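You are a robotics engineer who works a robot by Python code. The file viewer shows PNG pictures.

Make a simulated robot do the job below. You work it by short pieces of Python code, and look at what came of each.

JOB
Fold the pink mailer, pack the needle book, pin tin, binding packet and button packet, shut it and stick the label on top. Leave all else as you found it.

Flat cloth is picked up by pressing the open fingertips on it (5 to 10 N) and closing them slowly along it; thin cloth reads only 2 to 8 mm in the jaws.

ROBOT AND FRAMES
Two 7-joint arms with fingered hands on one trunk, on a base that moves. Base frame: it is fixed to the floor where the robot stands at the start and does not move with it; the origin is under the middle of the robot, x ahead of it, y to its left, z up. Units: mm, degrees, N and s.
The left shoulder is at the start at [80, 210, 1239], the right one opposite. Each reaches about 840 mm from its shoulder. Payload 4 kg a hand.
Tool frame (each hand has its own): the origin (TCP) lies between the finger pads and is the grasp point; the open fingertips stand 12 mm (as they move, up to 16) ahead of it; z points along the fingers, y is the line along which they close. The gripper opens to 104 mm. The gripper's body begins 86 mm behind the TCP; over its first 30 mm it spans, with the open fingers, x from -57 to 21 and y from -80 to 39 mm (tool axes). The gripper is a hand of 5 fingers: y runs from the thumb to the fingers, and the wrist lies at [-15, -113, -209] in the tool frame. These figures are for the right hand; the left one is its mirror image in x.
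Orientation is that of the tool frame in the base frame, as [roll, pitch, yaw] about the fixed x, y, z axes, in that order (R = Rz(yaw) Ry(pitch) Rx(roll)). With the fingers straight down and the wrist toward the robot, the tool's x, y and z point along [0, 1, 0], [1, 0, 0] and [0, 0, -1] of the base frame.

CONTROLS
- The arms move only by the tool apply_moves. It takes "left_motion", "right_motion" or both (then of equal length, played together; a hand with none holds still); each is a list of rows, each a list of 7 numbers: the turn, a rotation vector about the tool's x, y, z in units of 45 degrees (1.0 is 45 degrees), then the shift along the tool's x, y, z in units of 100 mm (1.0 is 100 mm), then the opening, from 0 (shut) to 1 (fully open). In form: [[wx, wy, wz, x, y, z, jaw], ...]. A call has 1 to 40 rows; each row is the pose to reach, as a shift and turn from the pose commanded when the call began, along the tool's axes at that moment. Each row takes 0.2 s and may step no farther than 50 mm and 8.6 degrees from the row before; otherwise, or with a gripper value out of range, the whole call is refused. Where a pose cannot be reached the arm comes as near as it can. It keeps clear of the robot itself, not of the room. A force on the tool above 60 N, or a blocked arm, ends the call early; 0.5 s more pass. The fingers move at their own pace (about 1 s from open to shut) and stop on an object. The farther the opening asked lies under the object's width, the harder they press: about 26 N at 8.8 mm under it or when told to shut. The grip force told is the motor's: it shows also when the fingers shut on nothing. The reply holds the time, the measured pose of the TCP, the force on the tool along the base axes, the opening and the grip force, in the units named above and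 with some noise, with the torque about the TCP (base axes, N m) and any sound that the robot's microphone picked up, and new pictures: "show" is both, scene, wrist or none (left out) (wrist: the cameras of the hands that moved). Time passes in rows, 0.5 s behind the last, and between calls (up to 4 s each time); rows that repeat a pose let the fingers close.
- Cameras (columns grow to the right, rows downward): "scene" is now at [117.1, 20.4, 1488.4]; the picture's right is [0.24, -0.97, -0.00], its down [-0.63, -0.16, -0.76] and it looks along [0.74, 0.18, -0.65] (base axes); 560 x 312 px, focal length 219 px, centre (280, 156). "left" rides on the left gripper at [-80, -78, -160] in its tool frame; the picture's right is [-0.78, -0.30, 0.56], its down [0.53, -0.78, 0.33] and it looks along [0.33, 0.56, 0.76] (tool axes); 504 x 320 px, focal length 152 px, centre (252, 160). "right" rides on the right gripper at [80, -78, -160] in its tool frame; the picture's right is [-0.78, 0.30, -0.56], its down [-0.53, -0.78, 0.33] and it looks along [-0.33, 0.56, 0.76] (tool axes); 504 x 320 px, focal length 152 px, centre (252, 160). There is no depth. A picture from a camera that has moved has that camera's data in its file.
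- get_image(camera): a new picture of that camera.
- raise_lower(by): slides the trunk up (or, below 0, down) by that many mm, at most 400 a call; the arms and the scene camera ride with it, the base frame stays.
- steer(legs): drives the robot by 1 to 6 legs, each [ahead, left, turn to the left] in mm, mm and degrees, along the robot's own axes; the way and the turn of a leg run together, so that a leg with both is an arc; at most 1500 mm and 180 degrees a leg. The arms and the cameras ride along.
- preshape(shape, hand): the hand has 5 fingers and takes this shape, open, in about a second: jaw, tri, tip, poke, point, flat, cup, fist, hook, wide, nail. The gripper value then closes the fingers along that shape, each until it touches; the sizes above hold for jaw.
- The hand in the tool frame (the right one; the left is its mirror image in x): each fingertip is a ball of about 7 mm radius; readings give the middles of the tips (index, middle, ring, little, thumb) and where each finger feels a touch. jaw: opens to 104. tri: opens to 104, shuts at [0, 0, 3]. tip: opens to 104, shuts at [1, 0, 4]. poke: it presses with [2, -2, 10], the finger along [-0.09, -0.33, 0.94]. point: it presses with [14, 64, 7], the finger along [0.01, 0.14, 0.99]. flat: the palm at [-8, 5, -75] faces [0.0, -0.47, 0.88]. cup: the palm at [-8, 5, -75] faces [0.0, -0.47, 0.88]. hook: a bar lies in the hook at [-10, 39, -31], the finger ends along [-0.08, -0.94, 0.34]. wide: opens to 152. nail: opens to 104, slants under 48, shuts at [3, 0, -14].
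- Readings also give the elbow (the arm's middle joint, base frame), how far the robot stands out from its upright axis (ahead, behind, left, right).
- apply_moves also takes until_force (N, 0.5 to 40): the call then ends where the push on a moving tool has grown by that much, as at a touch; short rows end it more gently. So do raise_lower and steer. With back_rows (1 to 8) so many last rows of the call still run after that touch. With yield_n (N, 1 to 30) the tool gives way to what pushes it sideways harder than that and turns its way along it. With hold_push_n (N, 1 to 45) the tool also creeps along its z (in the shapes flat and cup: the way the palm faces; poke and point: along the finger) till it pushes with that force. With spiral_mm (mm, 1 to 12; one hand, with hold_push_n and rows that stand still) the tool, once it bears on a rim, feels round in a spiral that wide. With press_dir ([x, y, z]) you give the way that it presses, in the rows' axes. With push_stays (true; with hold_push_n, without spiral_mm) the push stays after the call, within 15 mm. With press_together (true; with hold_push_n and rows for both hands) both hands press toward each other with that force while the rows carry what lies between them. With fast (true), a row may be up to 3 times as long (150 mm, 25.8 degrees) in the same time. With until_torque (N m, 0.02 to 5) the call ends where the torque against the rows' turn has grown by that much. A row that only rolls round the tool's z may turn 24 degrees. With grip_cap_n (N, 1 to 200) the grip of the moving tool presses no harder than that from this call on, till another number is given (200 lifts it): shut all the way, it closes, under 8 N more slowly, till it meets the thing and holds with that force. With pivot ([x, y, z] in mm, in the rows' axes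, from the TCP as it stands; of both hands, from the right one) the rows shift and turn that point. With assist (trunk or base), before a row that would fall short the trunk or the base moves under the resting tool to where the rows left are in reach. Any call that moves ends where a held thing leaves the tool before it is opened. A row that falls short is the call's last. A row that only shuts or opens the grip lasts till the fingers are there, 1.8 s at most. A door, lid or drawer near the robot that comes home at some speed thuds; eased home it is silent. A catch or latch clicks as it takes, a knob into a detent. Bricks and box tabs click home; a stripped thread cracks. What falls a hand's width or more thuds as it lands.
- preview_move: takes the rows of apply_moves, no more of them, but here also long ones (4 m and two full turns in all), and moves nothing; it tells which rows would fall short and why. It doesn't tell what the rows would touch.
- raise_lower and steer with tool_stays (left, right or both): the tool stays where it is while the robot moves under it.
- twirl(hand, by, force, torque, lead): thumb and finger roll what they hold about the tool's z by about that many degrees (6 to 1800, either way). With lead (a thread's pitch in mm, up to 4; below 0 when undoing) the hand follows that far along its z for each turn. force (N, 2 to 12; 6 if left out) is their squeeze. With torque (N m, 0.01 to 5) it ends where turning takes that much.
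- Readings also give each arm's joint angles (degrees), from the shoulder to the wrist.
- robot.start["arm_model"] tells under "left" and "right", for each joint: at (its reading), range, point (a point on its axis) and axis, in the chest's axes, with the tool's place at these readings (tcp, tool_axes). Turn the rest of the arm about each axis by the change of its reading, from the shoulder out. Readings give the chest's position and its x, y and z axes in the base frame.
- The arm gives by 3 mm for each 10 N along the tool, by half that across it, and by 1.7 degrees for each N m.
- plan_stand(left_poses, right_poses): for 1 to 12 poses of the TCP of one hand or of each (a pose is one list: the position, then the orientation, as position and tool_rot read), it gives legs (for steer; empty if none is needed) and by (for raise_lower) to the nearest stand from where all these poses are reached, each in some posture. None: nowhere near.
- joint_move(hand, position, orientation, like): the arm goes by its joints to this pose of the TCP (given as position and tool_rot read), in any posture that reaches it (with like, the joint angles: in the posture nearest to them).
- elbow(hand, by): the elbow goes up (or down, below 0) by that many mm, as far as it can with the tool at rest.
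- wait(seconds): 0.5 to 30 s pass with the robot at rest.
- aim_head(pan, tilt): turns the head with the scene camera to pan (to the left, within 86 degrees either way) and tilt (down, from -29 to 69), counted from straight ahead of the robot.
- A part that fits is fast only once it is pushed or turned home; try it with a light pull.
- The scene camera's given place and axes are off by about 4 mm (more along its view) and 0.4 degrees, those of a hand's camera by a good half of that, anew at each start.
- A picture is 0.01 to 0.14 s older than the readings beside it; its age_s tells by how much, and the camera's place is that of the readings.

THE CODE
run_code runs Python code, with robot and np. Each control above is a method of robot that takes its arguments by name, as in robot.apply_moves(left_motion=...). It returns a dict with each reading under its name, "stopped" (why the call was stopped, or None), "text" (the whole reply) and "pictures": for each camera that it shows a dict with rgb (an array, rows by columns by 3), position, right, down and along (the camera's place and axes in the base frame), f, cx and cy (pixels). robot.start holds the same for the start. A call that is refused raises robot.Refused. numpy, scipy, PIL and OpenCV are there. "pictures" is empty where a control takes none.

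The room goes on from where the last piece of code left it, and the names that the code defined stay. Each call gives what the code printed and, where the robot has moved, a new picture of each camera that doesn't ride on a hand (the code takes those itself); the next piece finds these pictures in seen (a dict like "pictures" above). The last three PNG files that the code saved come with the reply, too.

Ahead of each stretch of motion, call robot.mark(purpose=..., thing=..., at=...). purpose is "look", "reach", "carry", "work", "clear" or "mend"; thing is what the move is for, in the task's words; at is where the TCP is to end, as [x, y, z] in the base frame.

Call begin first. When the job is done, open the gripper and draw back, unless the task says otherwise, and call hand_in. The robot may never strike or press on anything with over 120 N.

Request:
begin()

```text
The code runs in /workdir/runs/start0.
time: 0.0
left_position: [454.3, 172.7, 1030.7]
left_tool_rot: [-179.9, 0.0, 90.1]
left_force: [0.7, -0.2, -0.1]
left_torque: [0.01, 0.01, -0.03]
left_width: 103.7
left_grasp_force: 0.1
left_shape: jaw
left_fingertips: [[-5.8, 57.7, 3.1], [10.9, 58.6, 4.0], [27.8, 59.8, 0.9], [43.2, 57.0, -18.8], [0.0, -58.9, 3.0]]
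left_joint angles: [-3.2, 29.9, -1.8, 121.4, -2.4, -114.2, 3.4]
left_elbow: [210.1, 205.6, 968.4]
right_position: [557.6, -237.6, 1023.9]
right_tool_rot: [-179.9, 0.0, 90.0]
right_force: [-0.4, 0.0, 0.5]
right_torque: [0.03, 0.01, -0.03]
right_width: 103.5
right_grasp_force: 0.0
right_shape: jaw
right_fingertips: [[5.7, 57.9, 3.3], [-11.4, 58.3, 4.3], [-27.6, 59.2, -0.3], [-43.8, 57.4, -19.7], [0.1, -59.2, 1.2]]
right_joint angles: [10.8, 40.5, -5.4, 97.7, 6.9, -100.9, -1.9]
right_elbow: [256.7, -242.9, 997.0]
trunk travel left (down, up): [-614.0, 226.0]
robot x, y, heading: [-0.4, 4.6, -0.0]
stands out: [635.0, 270.0, 278.0, 300.0]
chest position: [3.4, 0.8, 1238.6]
chest axes: [[1.0, 0.0, -0.0026], [0.0, 1.0, 0.0002], [0.0026, -0.0002, 1.0]]
head pan, tilt: [14.0, 40.2]
at 0 s; pictures: scene
```

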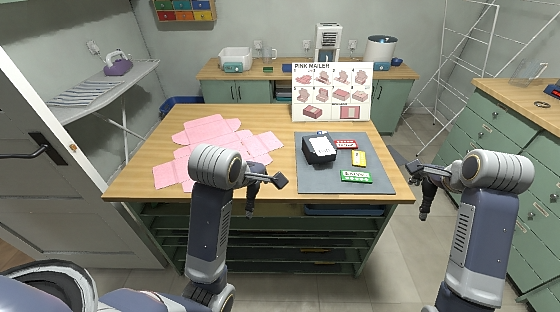

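```python
from PIL import Image
import json
print(robot.start.keys())
print(robot.start['text'])
print(robot.start['arm_model'])
def save(p,name,k=3):
    im=Image.fromarray(np.asarray(p['rgb']).astype(np.uint8))
    im=im.resize((im.width*k,im.height*k),Image.LANCZOS); im.save(name)
for c in ['scene','left','right']:
    r=robot.get_image(camera=c)
    print(r.keys())
    p=r['pictures'][c]
    print({k:v for k,v in p.items() if k!='rgb'})
    save(p,c+'.png')
```

```text
dict_keys(['stopped', 'text', 'time', 'left_position', 'left_tool_rot', 'left_force', 'left_torque', 'left_width', 'left_grasp_force', 'left_shape', 'left_fingertips', 'left_joint angles', 'left_elbow', 'right_position', 'right_tool_rot', 'right_force', 'right_torque', 'right_width', 'right_grasp_force', 'right_shape', 'right_fingertips', 'right_joint angles', 'right_elbow', 'trunk travel left (down, up)', 'robot x, y, heading', 'stands out', 'chest position', 'chest axes', 'head pan, tilt', 'pictures', 'arm_model'])
time: 0.0
left_position: [454.3, 172.7, 1030.7]
left_tool_rot: [-179.9, 0.0, 90.1]
left_force: [0.7, -0.2, -0.1]
left_torque: [0.01, 0.01, -0.03]
left_width: 103.7
left_grasp_force: 0.1
left_shape: jaw
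left_fingertips: [[-5.8, 57.7, 3.1], [10.9, 58.6, 4.0], [27.8, 59.8, 0.9], [43.2, 57.0, -18.8], [0.0, -58.9, 3.0]]
left_joint angles: [-3.2, 29.9, -1.8, 121.4, -2.4, -114.2, 3.4]
left_elbow: [210.1, 205.6, 968.4]
right_position: [557.6, -237.6, 1023.9]
right_tool_rot: [-179.9, 0.0, 90.0]
right_force: [-0.4, 0.0, 0.5]
right_torque: [0.03, 0.01, -0.03]
right_width: 103.5
right_grasp_force: 0.0
right_shape: jaw
right_fingertips: [[5.7, 57.9, 3.3], [-11.4, 58.3, 4.3], [-27.6, 59.2, -0.3], [-43.8, 57.4, -19.7], [0.1, -59.2, 1.2]]
right_joint angles: [10.8, 40.5, -5.4, 97.7, 6.9, -100.9, -1.9]
right_elbow: [256.7, -242.9, 997.0]
trunk travel left (down, up): [-614.0, 226.0]
robot x, y, heading: [-0.4, 4.6, -0.0]
stands out: [635.0, 270.0, 278.0, 300.0]
chest position: [3.4, 0.8, 1238.6]
chest axes: [[1.0, 0.0, -0.0026], [0.0, 1.0, 0.0002], [0.0026, -0.0002, 1.0]]
head pan, tilt: [14.0, 40.2]
{'left': {'at': [-3.22, 29.86, -1.79, 121.39, -2.37, -114.24, 3.37], 'range': [[-107.0, 107.0], [-66.0, 124.0], [-147.0, 147.0], [2.0, 147.0], [-164.0, 164.0], [-115.0, 115.0], [-172.0, 172.0]], 'point': [[76.6, 210.3, 70.3], [76.8, 210.2, 0.3], [121.7, 207.7, -77.7], [209.3, 203.4, -269.5], [237.5, 199.6, -175.7], [334.7, 188.7, 3.4], [377.0, 188.7, -52.4]], 'axis': [[-0.0026, 0.0002, 1.0], [-0.0561, -0.9984, 0.0001], [-0.4993, 0.0281, 0.866], [-0.0831, -0.9964, -0.0156], [-0.4762, 0.0534, -0.8777], [-0.0468, -0.9983, -0.0353], [-0.6051, 0.0002, 0.7961]], 'slides': [False, False, False, False, False, False, False], 'tcp': [449.0, 173.6, -205.4], 'tool_axes': [[0.0, 1.0, -0.0002], [1.0, 0.0, 0.0041], [0.0041, -0.0002, -1.0]]}, 'right': {'at': [10.75, 40.48, -5.35, 97.74, 6.95, -100.93, -1.89], 'range': [[-107.0, 107.0], [-66.0, 124.0], [-147.0, 147.0], [2.0, 147.0], [-164.0, 164.0], [-115.0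, 115.0], [-172.0, 172.0]], 'point': [[76.6, -209.7, 70.3], [76.8, -209.8, 0.3], [134.4, -220.7, -68.0], [253.5, -245.2, -240.3], [302.8, -245.8, -155.5], [438.8, -252.4, -3.6], [481.2, -252.4, -59.4]], 'axis': [[0.0026, -0.0002, -1.0], [-0.1866, -0.9824, -0.0003], [0.6398, -0.1213, -0.7589], [-0.1162, -0.9914, 0.0604], [0.6666, -0.0328, 0.7447], [-0.0263, -0.9994, -0.0204], [0.605, 0.0003, -0.7962]], 'slides': [False, False, False, False, False, False, False], 'tcp': [553.1, -237.4, -212.4], 'tool_axes': [[0.0, 1.0, 0.0005], [1.0, 0.0, 0.004], [0.004, 0.0005, -1.0]]}}
dict_keys(['stopped', 'text', 'taken', 'pictures'])
{'position': array([ 117.1,   20.4, 1488.4]), 'right': array([ 2.420e-01, -9.703e-01, -8.000e-04]), 'down': array([-0.6284, -0.1561, -0.7621]), 'along': array([ 0.7393,  0.1849, -0.6475]), 'f': 219.4, 'cx': 280.0, 'cy': 156.0, 'age_s': 0.031}
dict_keys(['stopped', 'text', 'taken', 'pictures'])
{'position': array([ 374.9,   92.6, 1191.5]), 'right': array([-0.2965, -0.7766, -0.5559]), 'down': array([-0.7771,  0.5344, -0.3322]), 'along': array([ 0.5551,  0.3336, -0.762 ]), 'f': 151.7, 'cx': 252.0, 'cy': 160.0, 'age_s': 0.032}
dict_keys(['stopped', 'text', 'taken', 'pictures'])
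{'position': array([ 480.4, -157.1, 1184. ]), 'right': array([ 0.2978, -0.7762,  0.5557]), 'down': array([-0.7777, -0.5348, -0.3303]), 'along': array([ 0.5536, -0.3338, -0.763 ]), 'f': 151.7, 'cx': 252.0, 'cy': 160.0, 'age_s': 0.031}
at 0 s; pictures: scene.png, left.png, right.png
```

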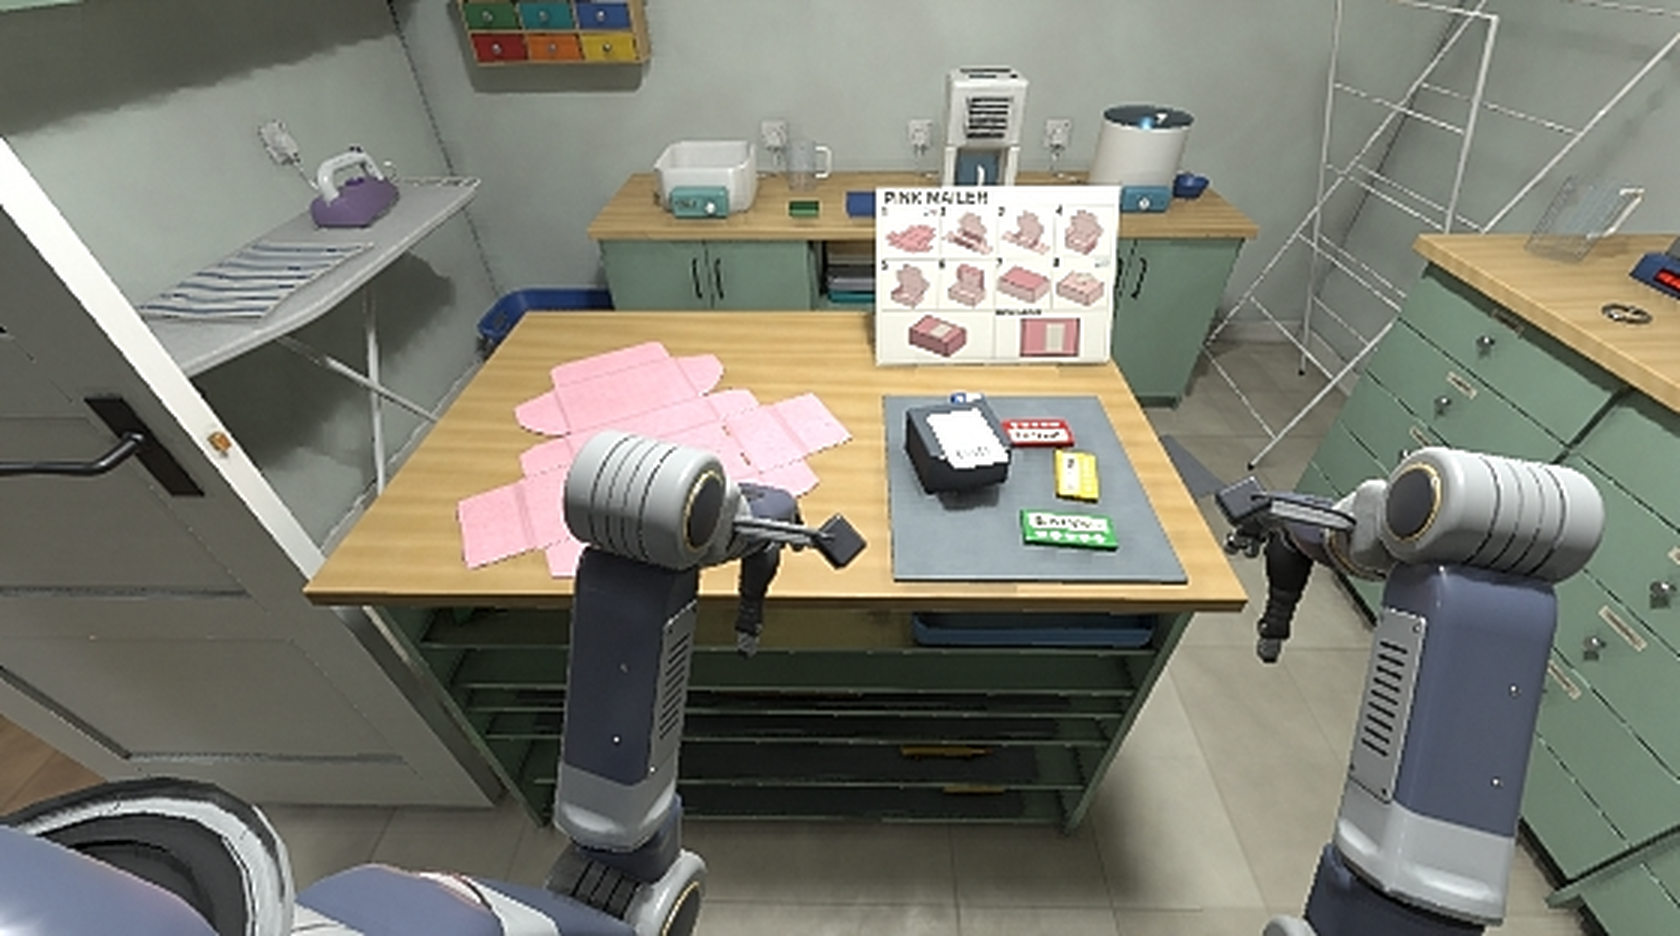

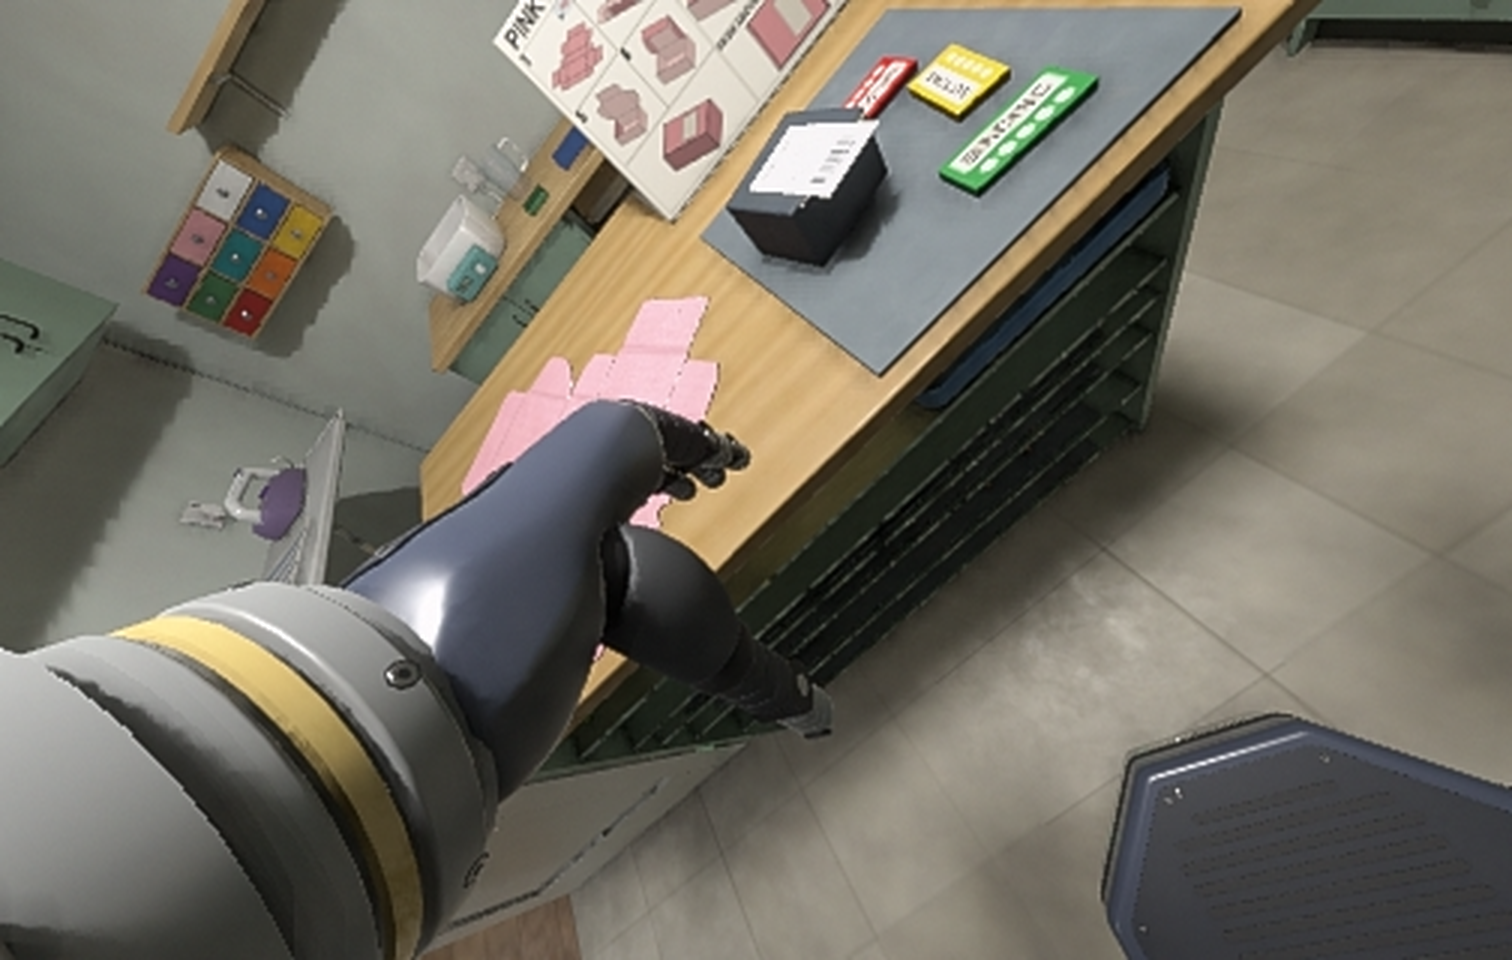

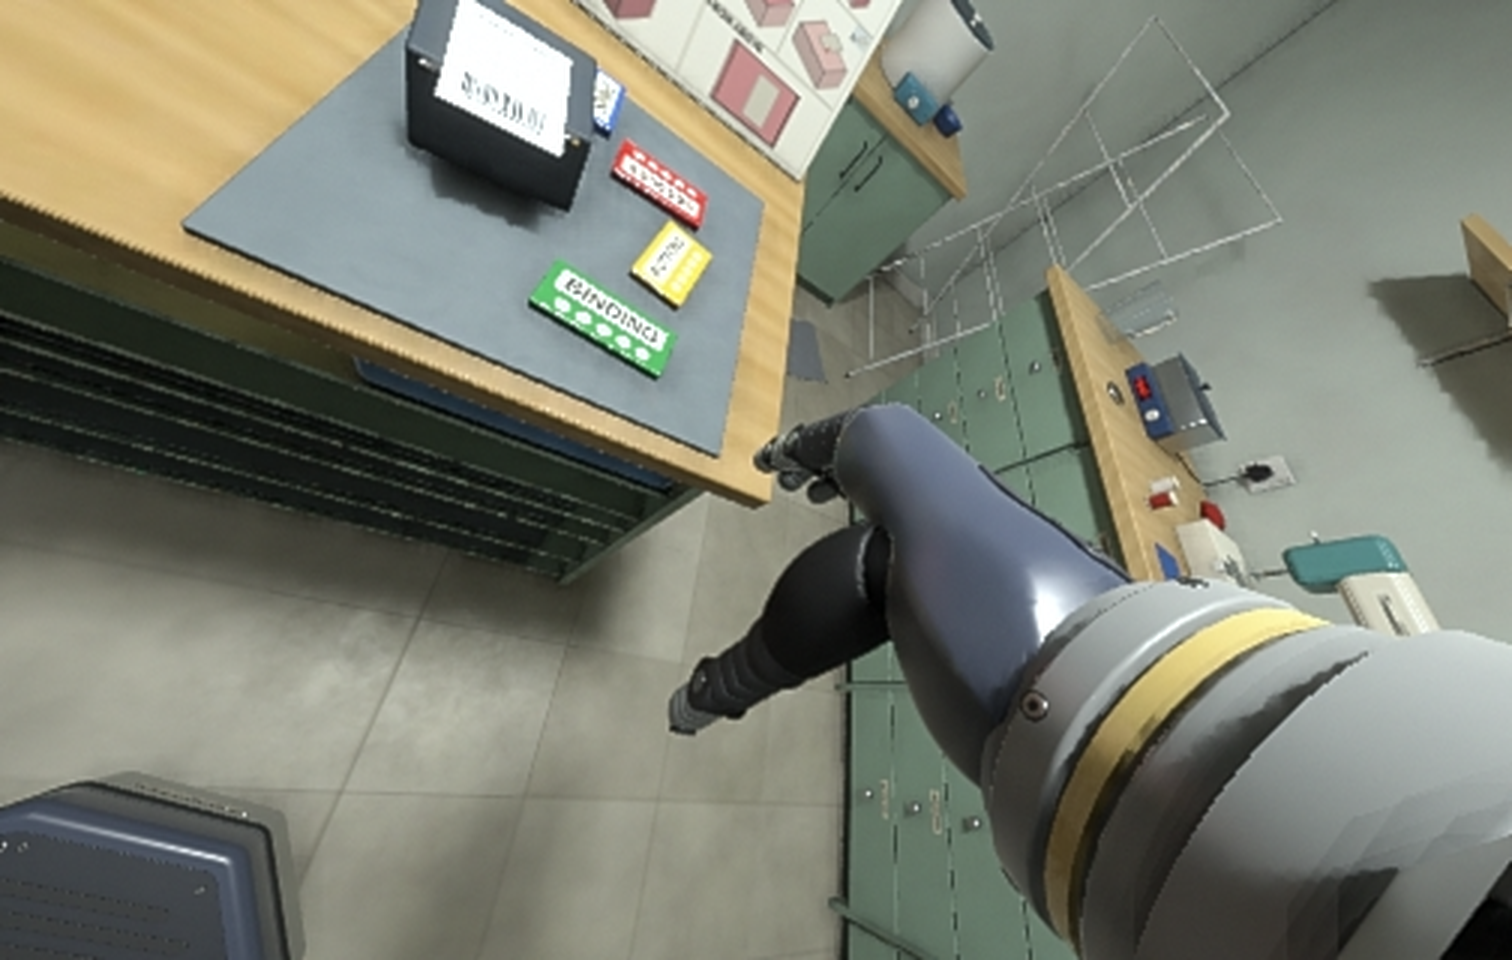

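```python
import cv2
from scipy.spatial.transform import Rotation as Rot
def grab(c,n=6):
    ps=[robot.get_image(camera=c)['pictures'][c] for _ in range(n)]
    p=dict(ps[-1]); p['rgb']=np.mean([q['rgb'].astype(float) for q in ps],0)
    for k in ['position','right','down','along']:
        p[k]=np.mean([np.array(q[k]) for q in ps],0)
    return p
def ray(p,u,v):
    d=np.array(p['along'])+np.array(p['right'])*(u-p['cx'])/p['f']+np.array(p['down'])*(v-p['cy'])/p['f']
    return np.array(p['position']),d/np.linalg.norm(d)
def onz(p,u,v,z):
    o,d=ray(p,u,v); return o+d*(z-o[2])/d[2]
def proj(p,X):
    X=np.asarray(X,float); d=X-np.array(p['position'])
    a=d@np.array(p['along'])
    return np.stack([p['cx']+p['f']*(d@np.array(p['right']))/a,p['cy']+p['f']*(d@np.array(p['down']))/a],-1)
def tri(obs):
    A=np.zeros((3,3));b=np.zeros(3)
    for p,u,v in obs:
        o,d=ray(p,u,v);M=np.eye(3)-np.outer(d,d);A+=M;b+=M@o
    X=np.linalg.solve(A,b)
    return X,[np.round(proj(p,X)-[u,v],1) for p,u,v in obs]
def crop(p,name,box,k=8,grid=10):
    u0,v0,u1,v1=box
    im=Image.fromarray(np.clip(p['rgb'],0,255).astype(np.uint8)).crop(box).resize(((u1-u0)*k,(v1-v0)*k),Image.BICUBIC)
    a=np.array(im)
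    if grid:
        for u in range((u0//grid+1)*grid,u1,grid):
            cv2.line(a,((u-u0)*k,0),((u-u0)*k,8),(255,255,0),1); cv2.putText(a,str(u),((u-u0)*k-12,20),0,0.4,(255,255,0),1)
        for v in range((v0//grid+1)*grid,v1,grid):
            cv2.line(a,(0,(v-v0)*k),(8,(v-v0)*k),(255,255,0),1); cv2.putText(a,str(v),(10,(v-v0)*k+4),0,0.4,(255,255,0),1)
    Image.fromarray(a).save(name)
S0=grab('scene',10);L0=grab('left',10);R0=grab('right',10)
a=robot.get_image(camera='scene')['pictures']['scene']['rgb'].astype(float)
print(np.abs(a-S0['rgb']).mean())
crop(S0,'a.png',(285,55,380,130),14,0)
crop(S0,'b.png',(140,105,300,200),10)
for nm,obs in dict(matNL=[(S0,894/3,581/3),(L0,879/3,375/3),(R0,185/3,228/3)],matNR=[(S0,1187/3,583/3),(L0,1242/3,10/3),(R0,720/3,457/3)],matFR=[(S0,1097/3,396/3),(L0,886/3,10/3),(R0,764/3,205/3)],tabNR=[(S0,1246/3,600/3),(R0,769/3,497/3)]).items():
    print(nm,tri(obs))
```

```text
0.6626779990842487
matNL (array([642.3868948 ,  88.03801514, 852.70108582]), [array([-1.3,  1.2]), array([ 1.2, -1.6]), array([ 0.5, -1.9])])
matNR (array([ 725.57238057, -262.44814499,  852.03532873]), [array([-1.2,  1.4]), array([ 1.3, -1.6]), array([ 1.4, -1.2])])
matFR (array([1143.7524365 , -175.98119181,  838.61225115]), [array([-1.3,  1.1]), array([0.9, 0.5]), array([ 2.2, -1.6])])
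tabNR (array([ 686.91227181, -307.46498921,  889.69615289]), [array([-1.5, -0.2]), array([1.4, 1. ])])
at 0 s; pictures: a.png, b.png
```

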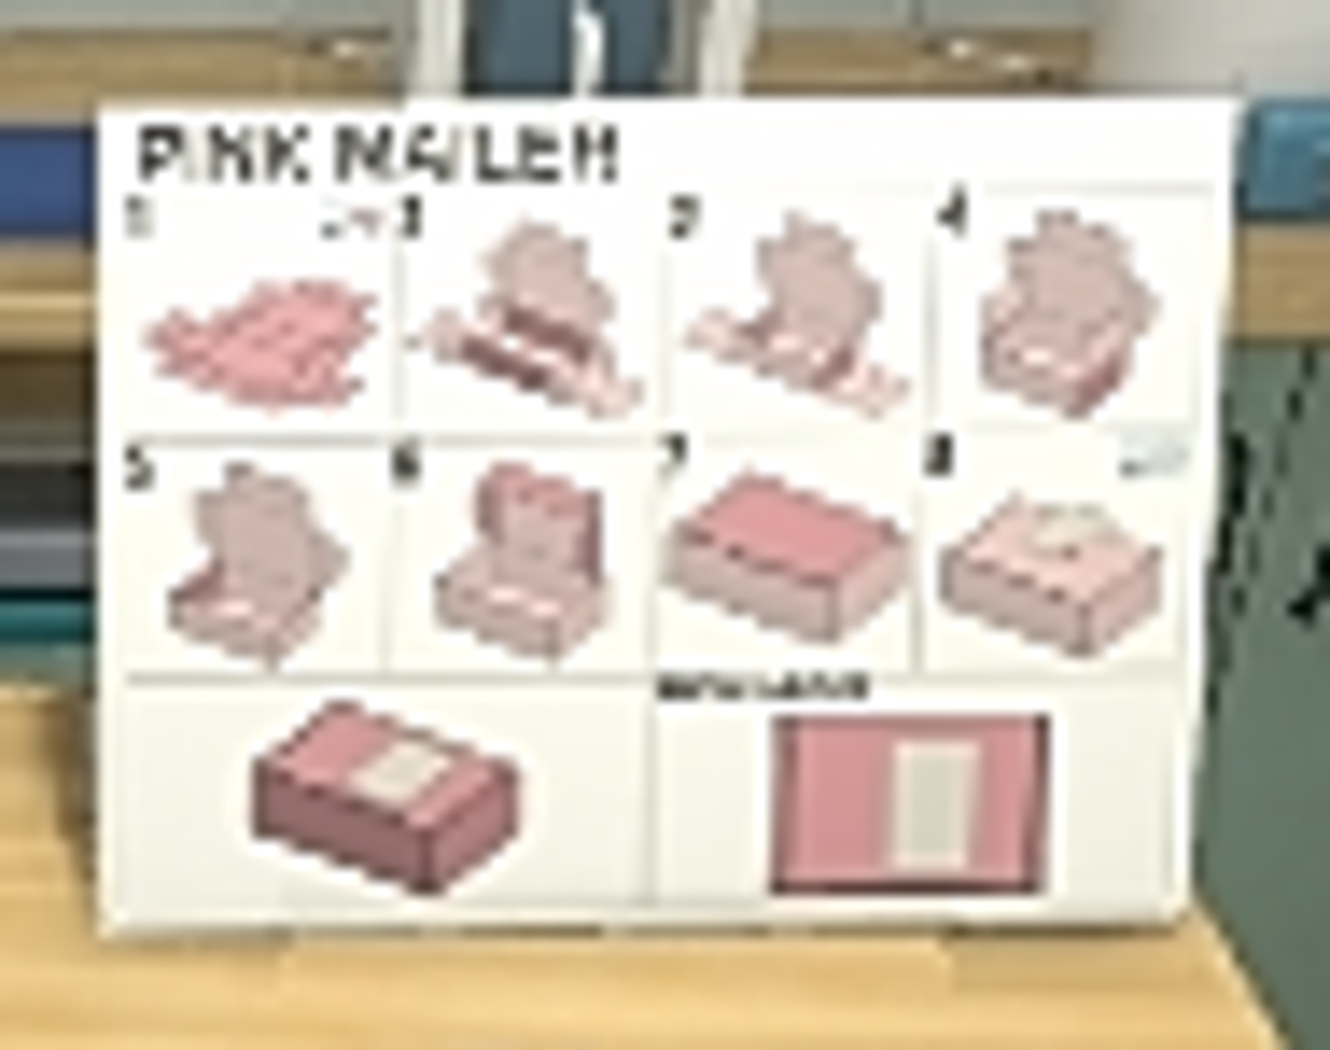

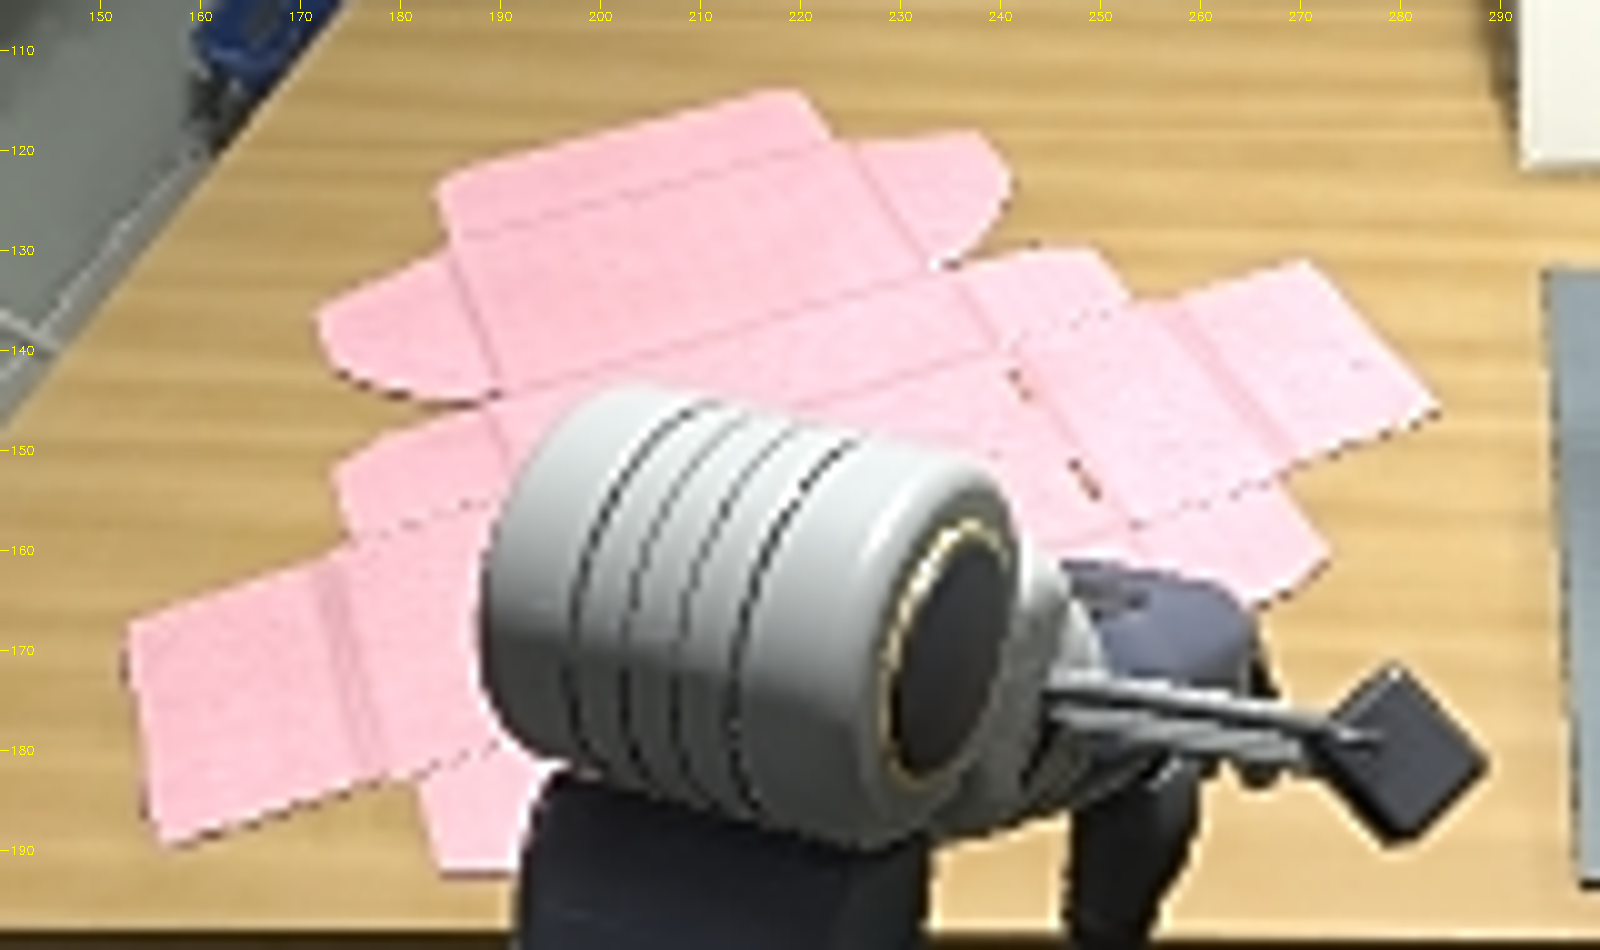

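```python
def rect(p,name,x0,x1,y0,y1,z,s=1.5,grid=50,O=None,ang=0):
    # image up = +x, image left = +y ; optional frame O, ang
    xs=x1-(np.arange(int((x1-x0)*s))+.5)/s; ys=y1-(np.arange(int((y1-y0)*s))+.5)/s
    X,Y=np.meshgrid(xs,ys,indexing='ij')
    if O is not None:
        c,sn=np.cos(np.radians(ang)),np.sin(np.radians(ang))
        X,Y=O[0]+c*X-sn*Y,O[1]+sn*X+c*Y
    P=np.stack([X,Y,np.full_like(X,z)],-1)
    uv=proj(p,P)-0.5
    behind=((P-p['position'])@p['along'])<=1
    uv[behind]=-10
    a=cv2.remap(p['rgb'].astype(np.float32),uv[...,0].astype(np.float32),uv[...,1].astype(np.float32),cv2.INTER_CUBIC)
    a=np.clip(a,0,255).astype(np.uint8).copy()
    if grid:
        for x in range(int(np.ceil(x0/grid))*grid,int(x1)+1,grid):
            r=int((x1-x)*s); cv2.putText(a,str(x),(2,r+4),0,0.4,(0,0,255),1)
            for y in range(int(np.ceil(y0/grid))*grid,int(y1)+1,grid):
                c=int((y1-y)*s); cv2.circle(a,(c,r),1,(0,0,255),-1)
        for y in range(int(np.ceil(y0/grid))*grid,int(y1)+1,grid):
            c=int((y1-y)*s); cv2.putText(a,str(y),(c-12,12),0,0.4,(0,0,255),1)
    if name: Image.fromarray(a).save(name)
    return a
rect(S0,'a.png',400,1500,-400,950,850,1.1);
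rect(L0,'b.png',400,1500,-400,950,850,1.1);
rect(R0,'c.png',400,1500,-400,950,850,1.1);
```

```text
at 0 s; pictures: a.png, b.png, c.png
```

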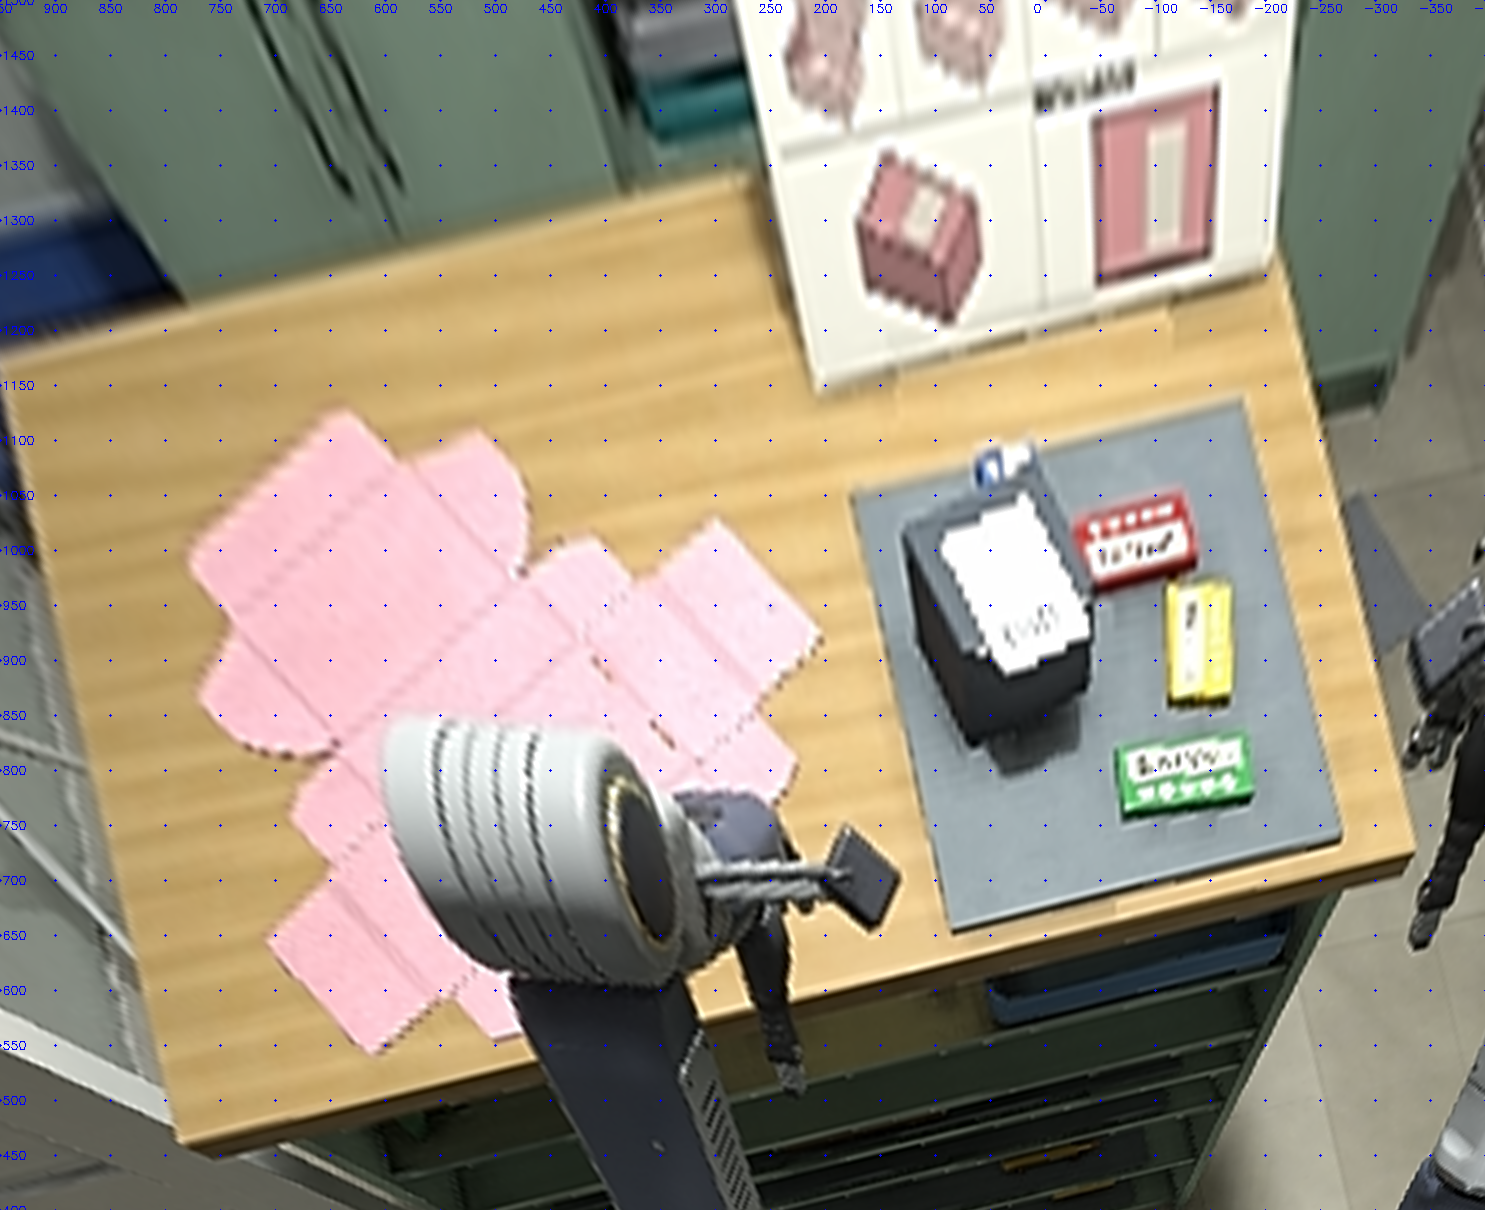

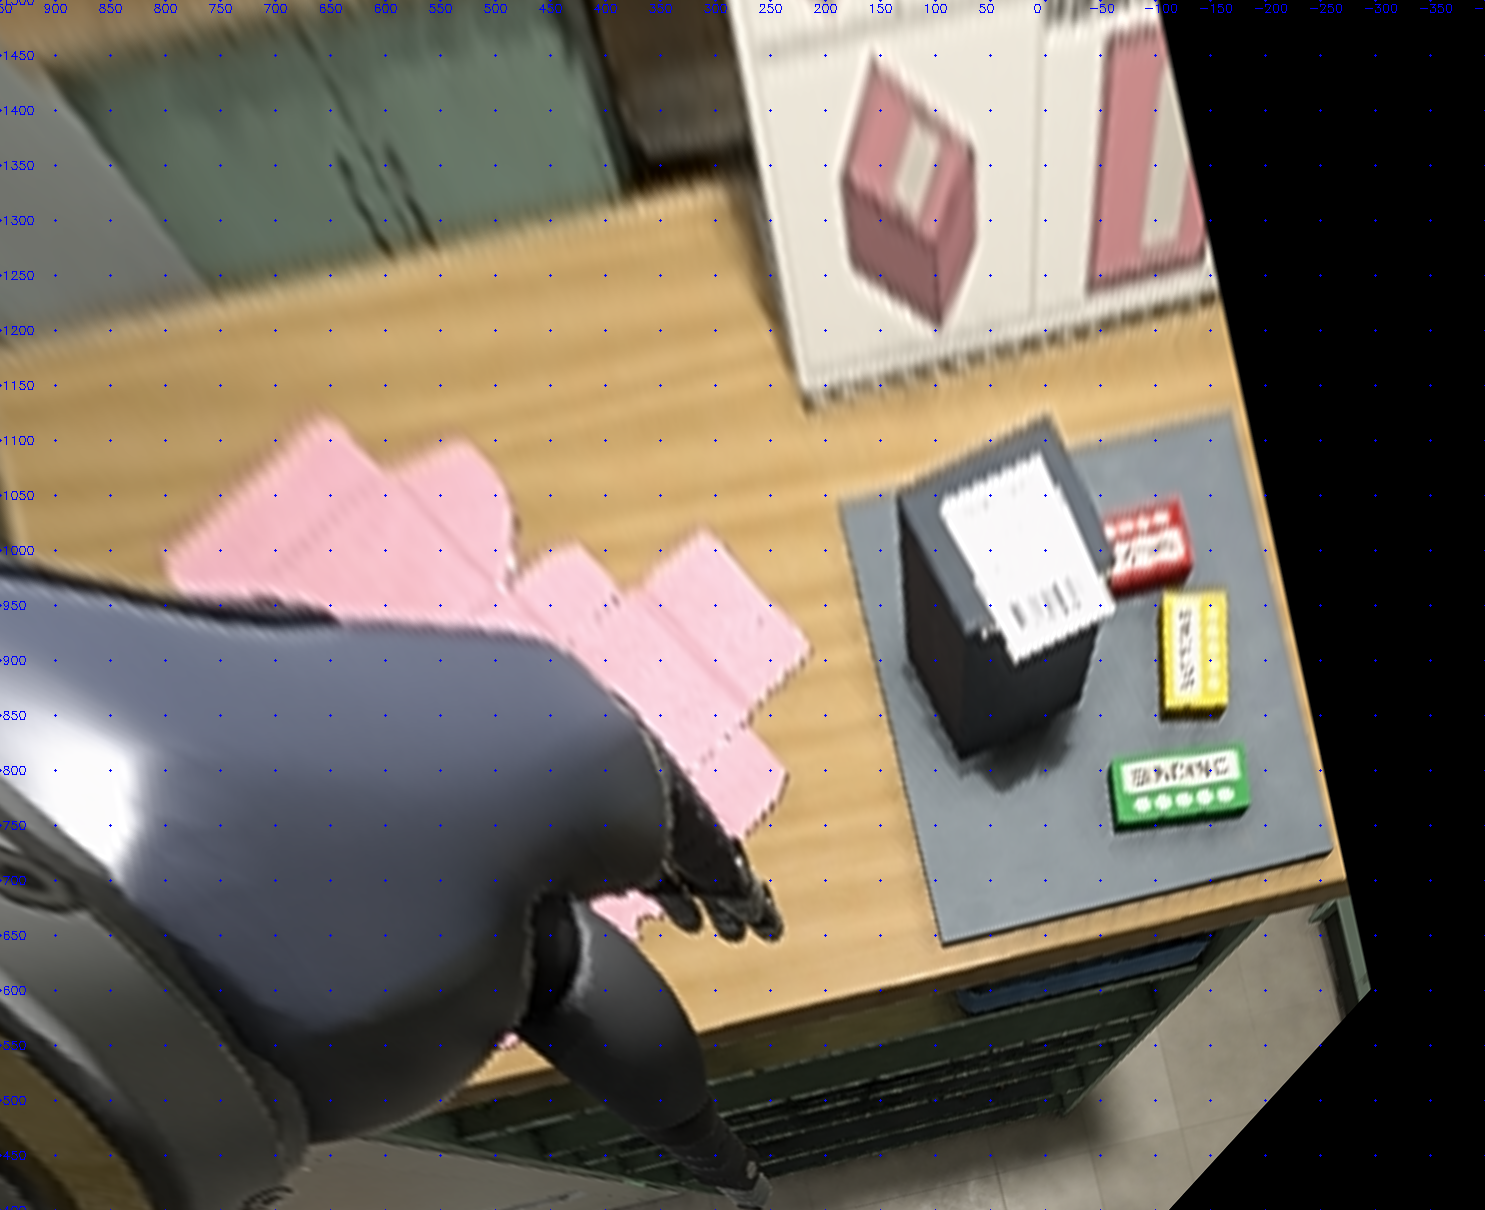

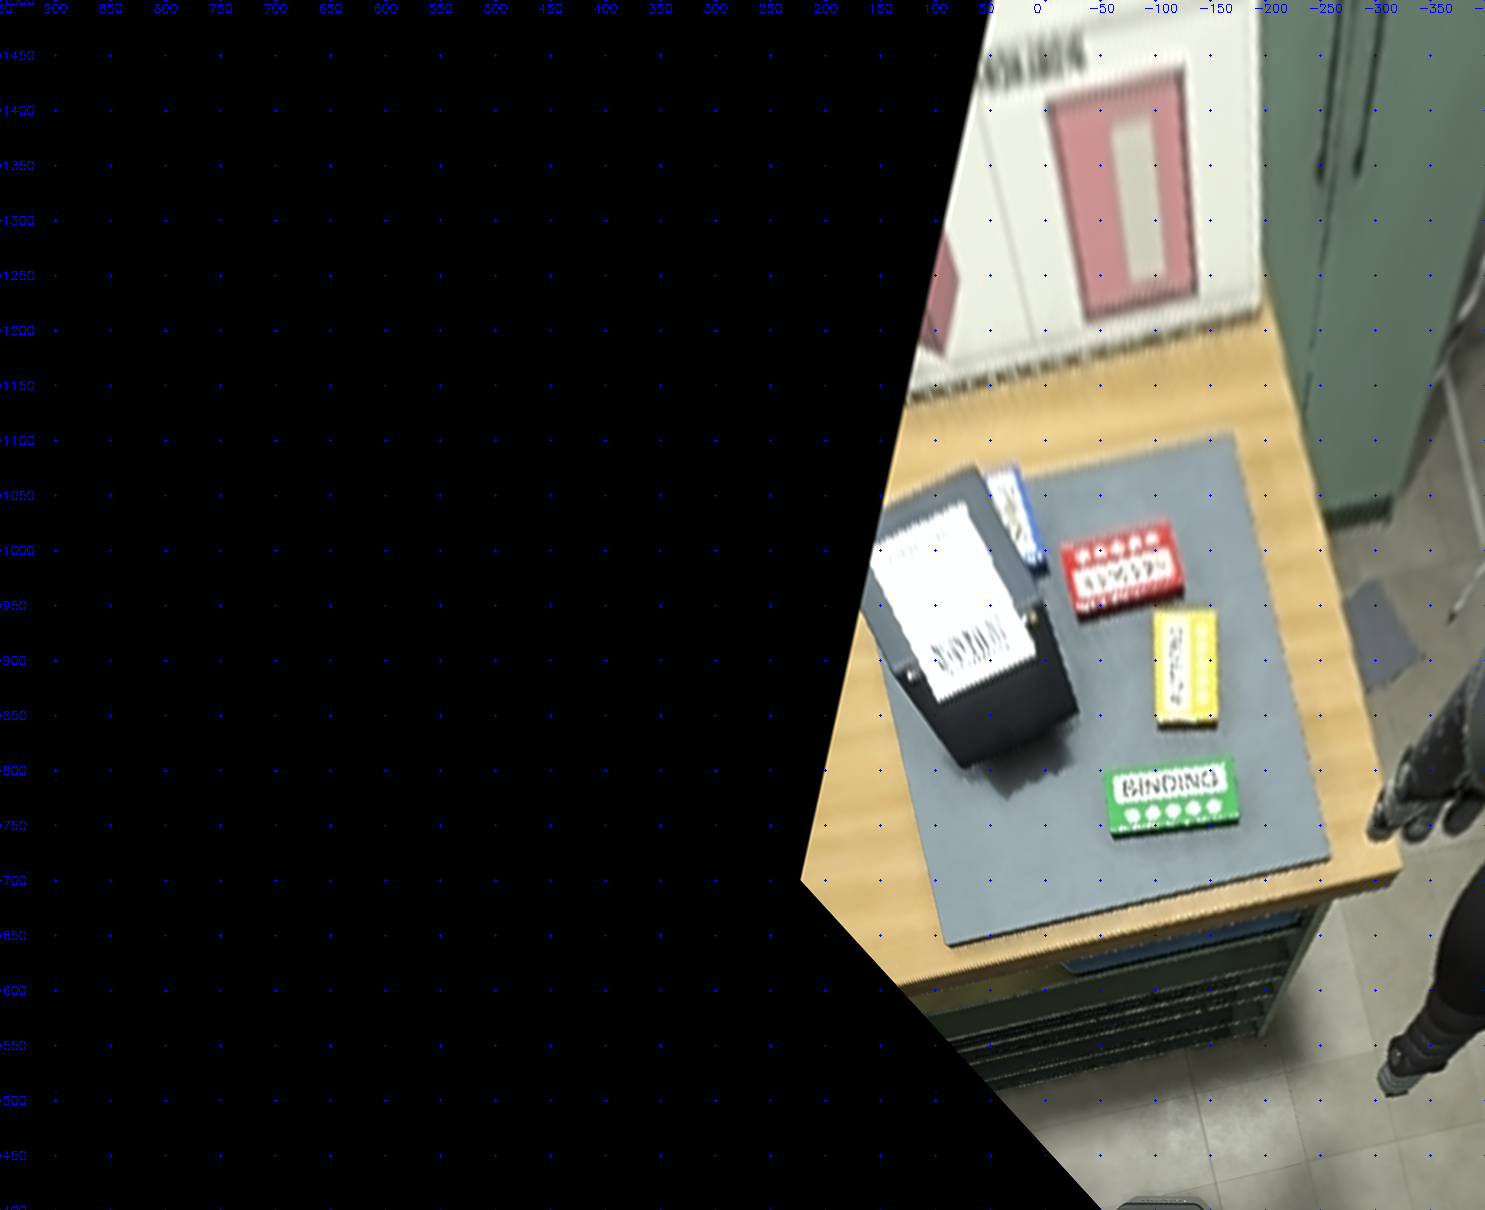

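```python
rect(S0,'a.png',-100,1400,-700,1400,0,0.7,100);
# base corner triangulation from the hand cameras / cabinet feet
print('cab foot R',tri([(S0,1068/3,831/3),(L0,1146/3,430/3),(R0,563/3,587/3)]))
print('cab foot L',onz(S0,545/3,826/3,0),'door',onz(S0,495/3,806/3,0),onz(S0,100/3,790/3,0))
for z in (200,250,300,350):
    print(z,[onz(L0,u/3,v/3,z).round() for u,v in [(1102,890),(1127,757),(1287,713),(1510,790)]],[onz(R0,u/3,v/3,z).round() for u,v in [(0,815),(130,772),(278,810),(303,950)]])
crop(L0,'b.png',(145,85,255,185),12)
print(robot.plan_stand(left_poses=[[700,540,870,180,0,133]],right_poses=[[860,370,870,180,0,133]]))
```

```text
cab foot R (array([ 742.01032179, -288.13852409,   61.98205976]), [array([-1.4,  1.6]), array([ 1.8, -1.7]), array([-0.1, -1.2])])
cab foot L [522.33207266 770.27799712   0.        ] door [532.41158235 899.48994447   0.        ] [ 350.41774956 1771.59304667    0.        ]
200 [array([127., 243., 200.]), array([263., 111., 200.]), array([257., -95., 200.]), array([ 133., -213.,  200.])] [array([218., 130., 200.]), array([280.,  64., 200.]), array([280., -99., 200.]), array([ 156., -224.,  200.])]
250 [array([140., 235., 250.]), array([269., 110., 250.]), array([263., -85., 250.]), array([ 145., -198.,  250.])] [array([232., 115., 250.]), array([290.,  53., 250.]), array([ 290., -102.,  250.]), array([ 173., -221.,  250.])]
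300 [array([152., 228., 300.]), array([275., 109., 300.]), array([268., -76., 300.]), array([ 158., -182.,  300.])] [array([245., 100., 300.]), array([300.,  41., 300.]), array([ 300., -105.,  300.]), array([ 189., -218.,  300.])]
350 [array([165., 220., 350.]), array([280., 108., 350.]), array([274., -67., 350.]), array([ 170., -167.,  350.])] [array([258.,  86., 350.]), array([310.,  30., 350.]), array([ 311., -108.,  350.]), array([ 206., -214.,  350.])]
{'stopped': None, 'text': 'legs: [[300.0, 300.0, 0.0]]\nby: 0.0', 'legs': [[300.0, 300.0, 0.0]], 'by': 0.0, 'pictures': {}}
at 0 s; pictures: scene, a.png, b.png
```

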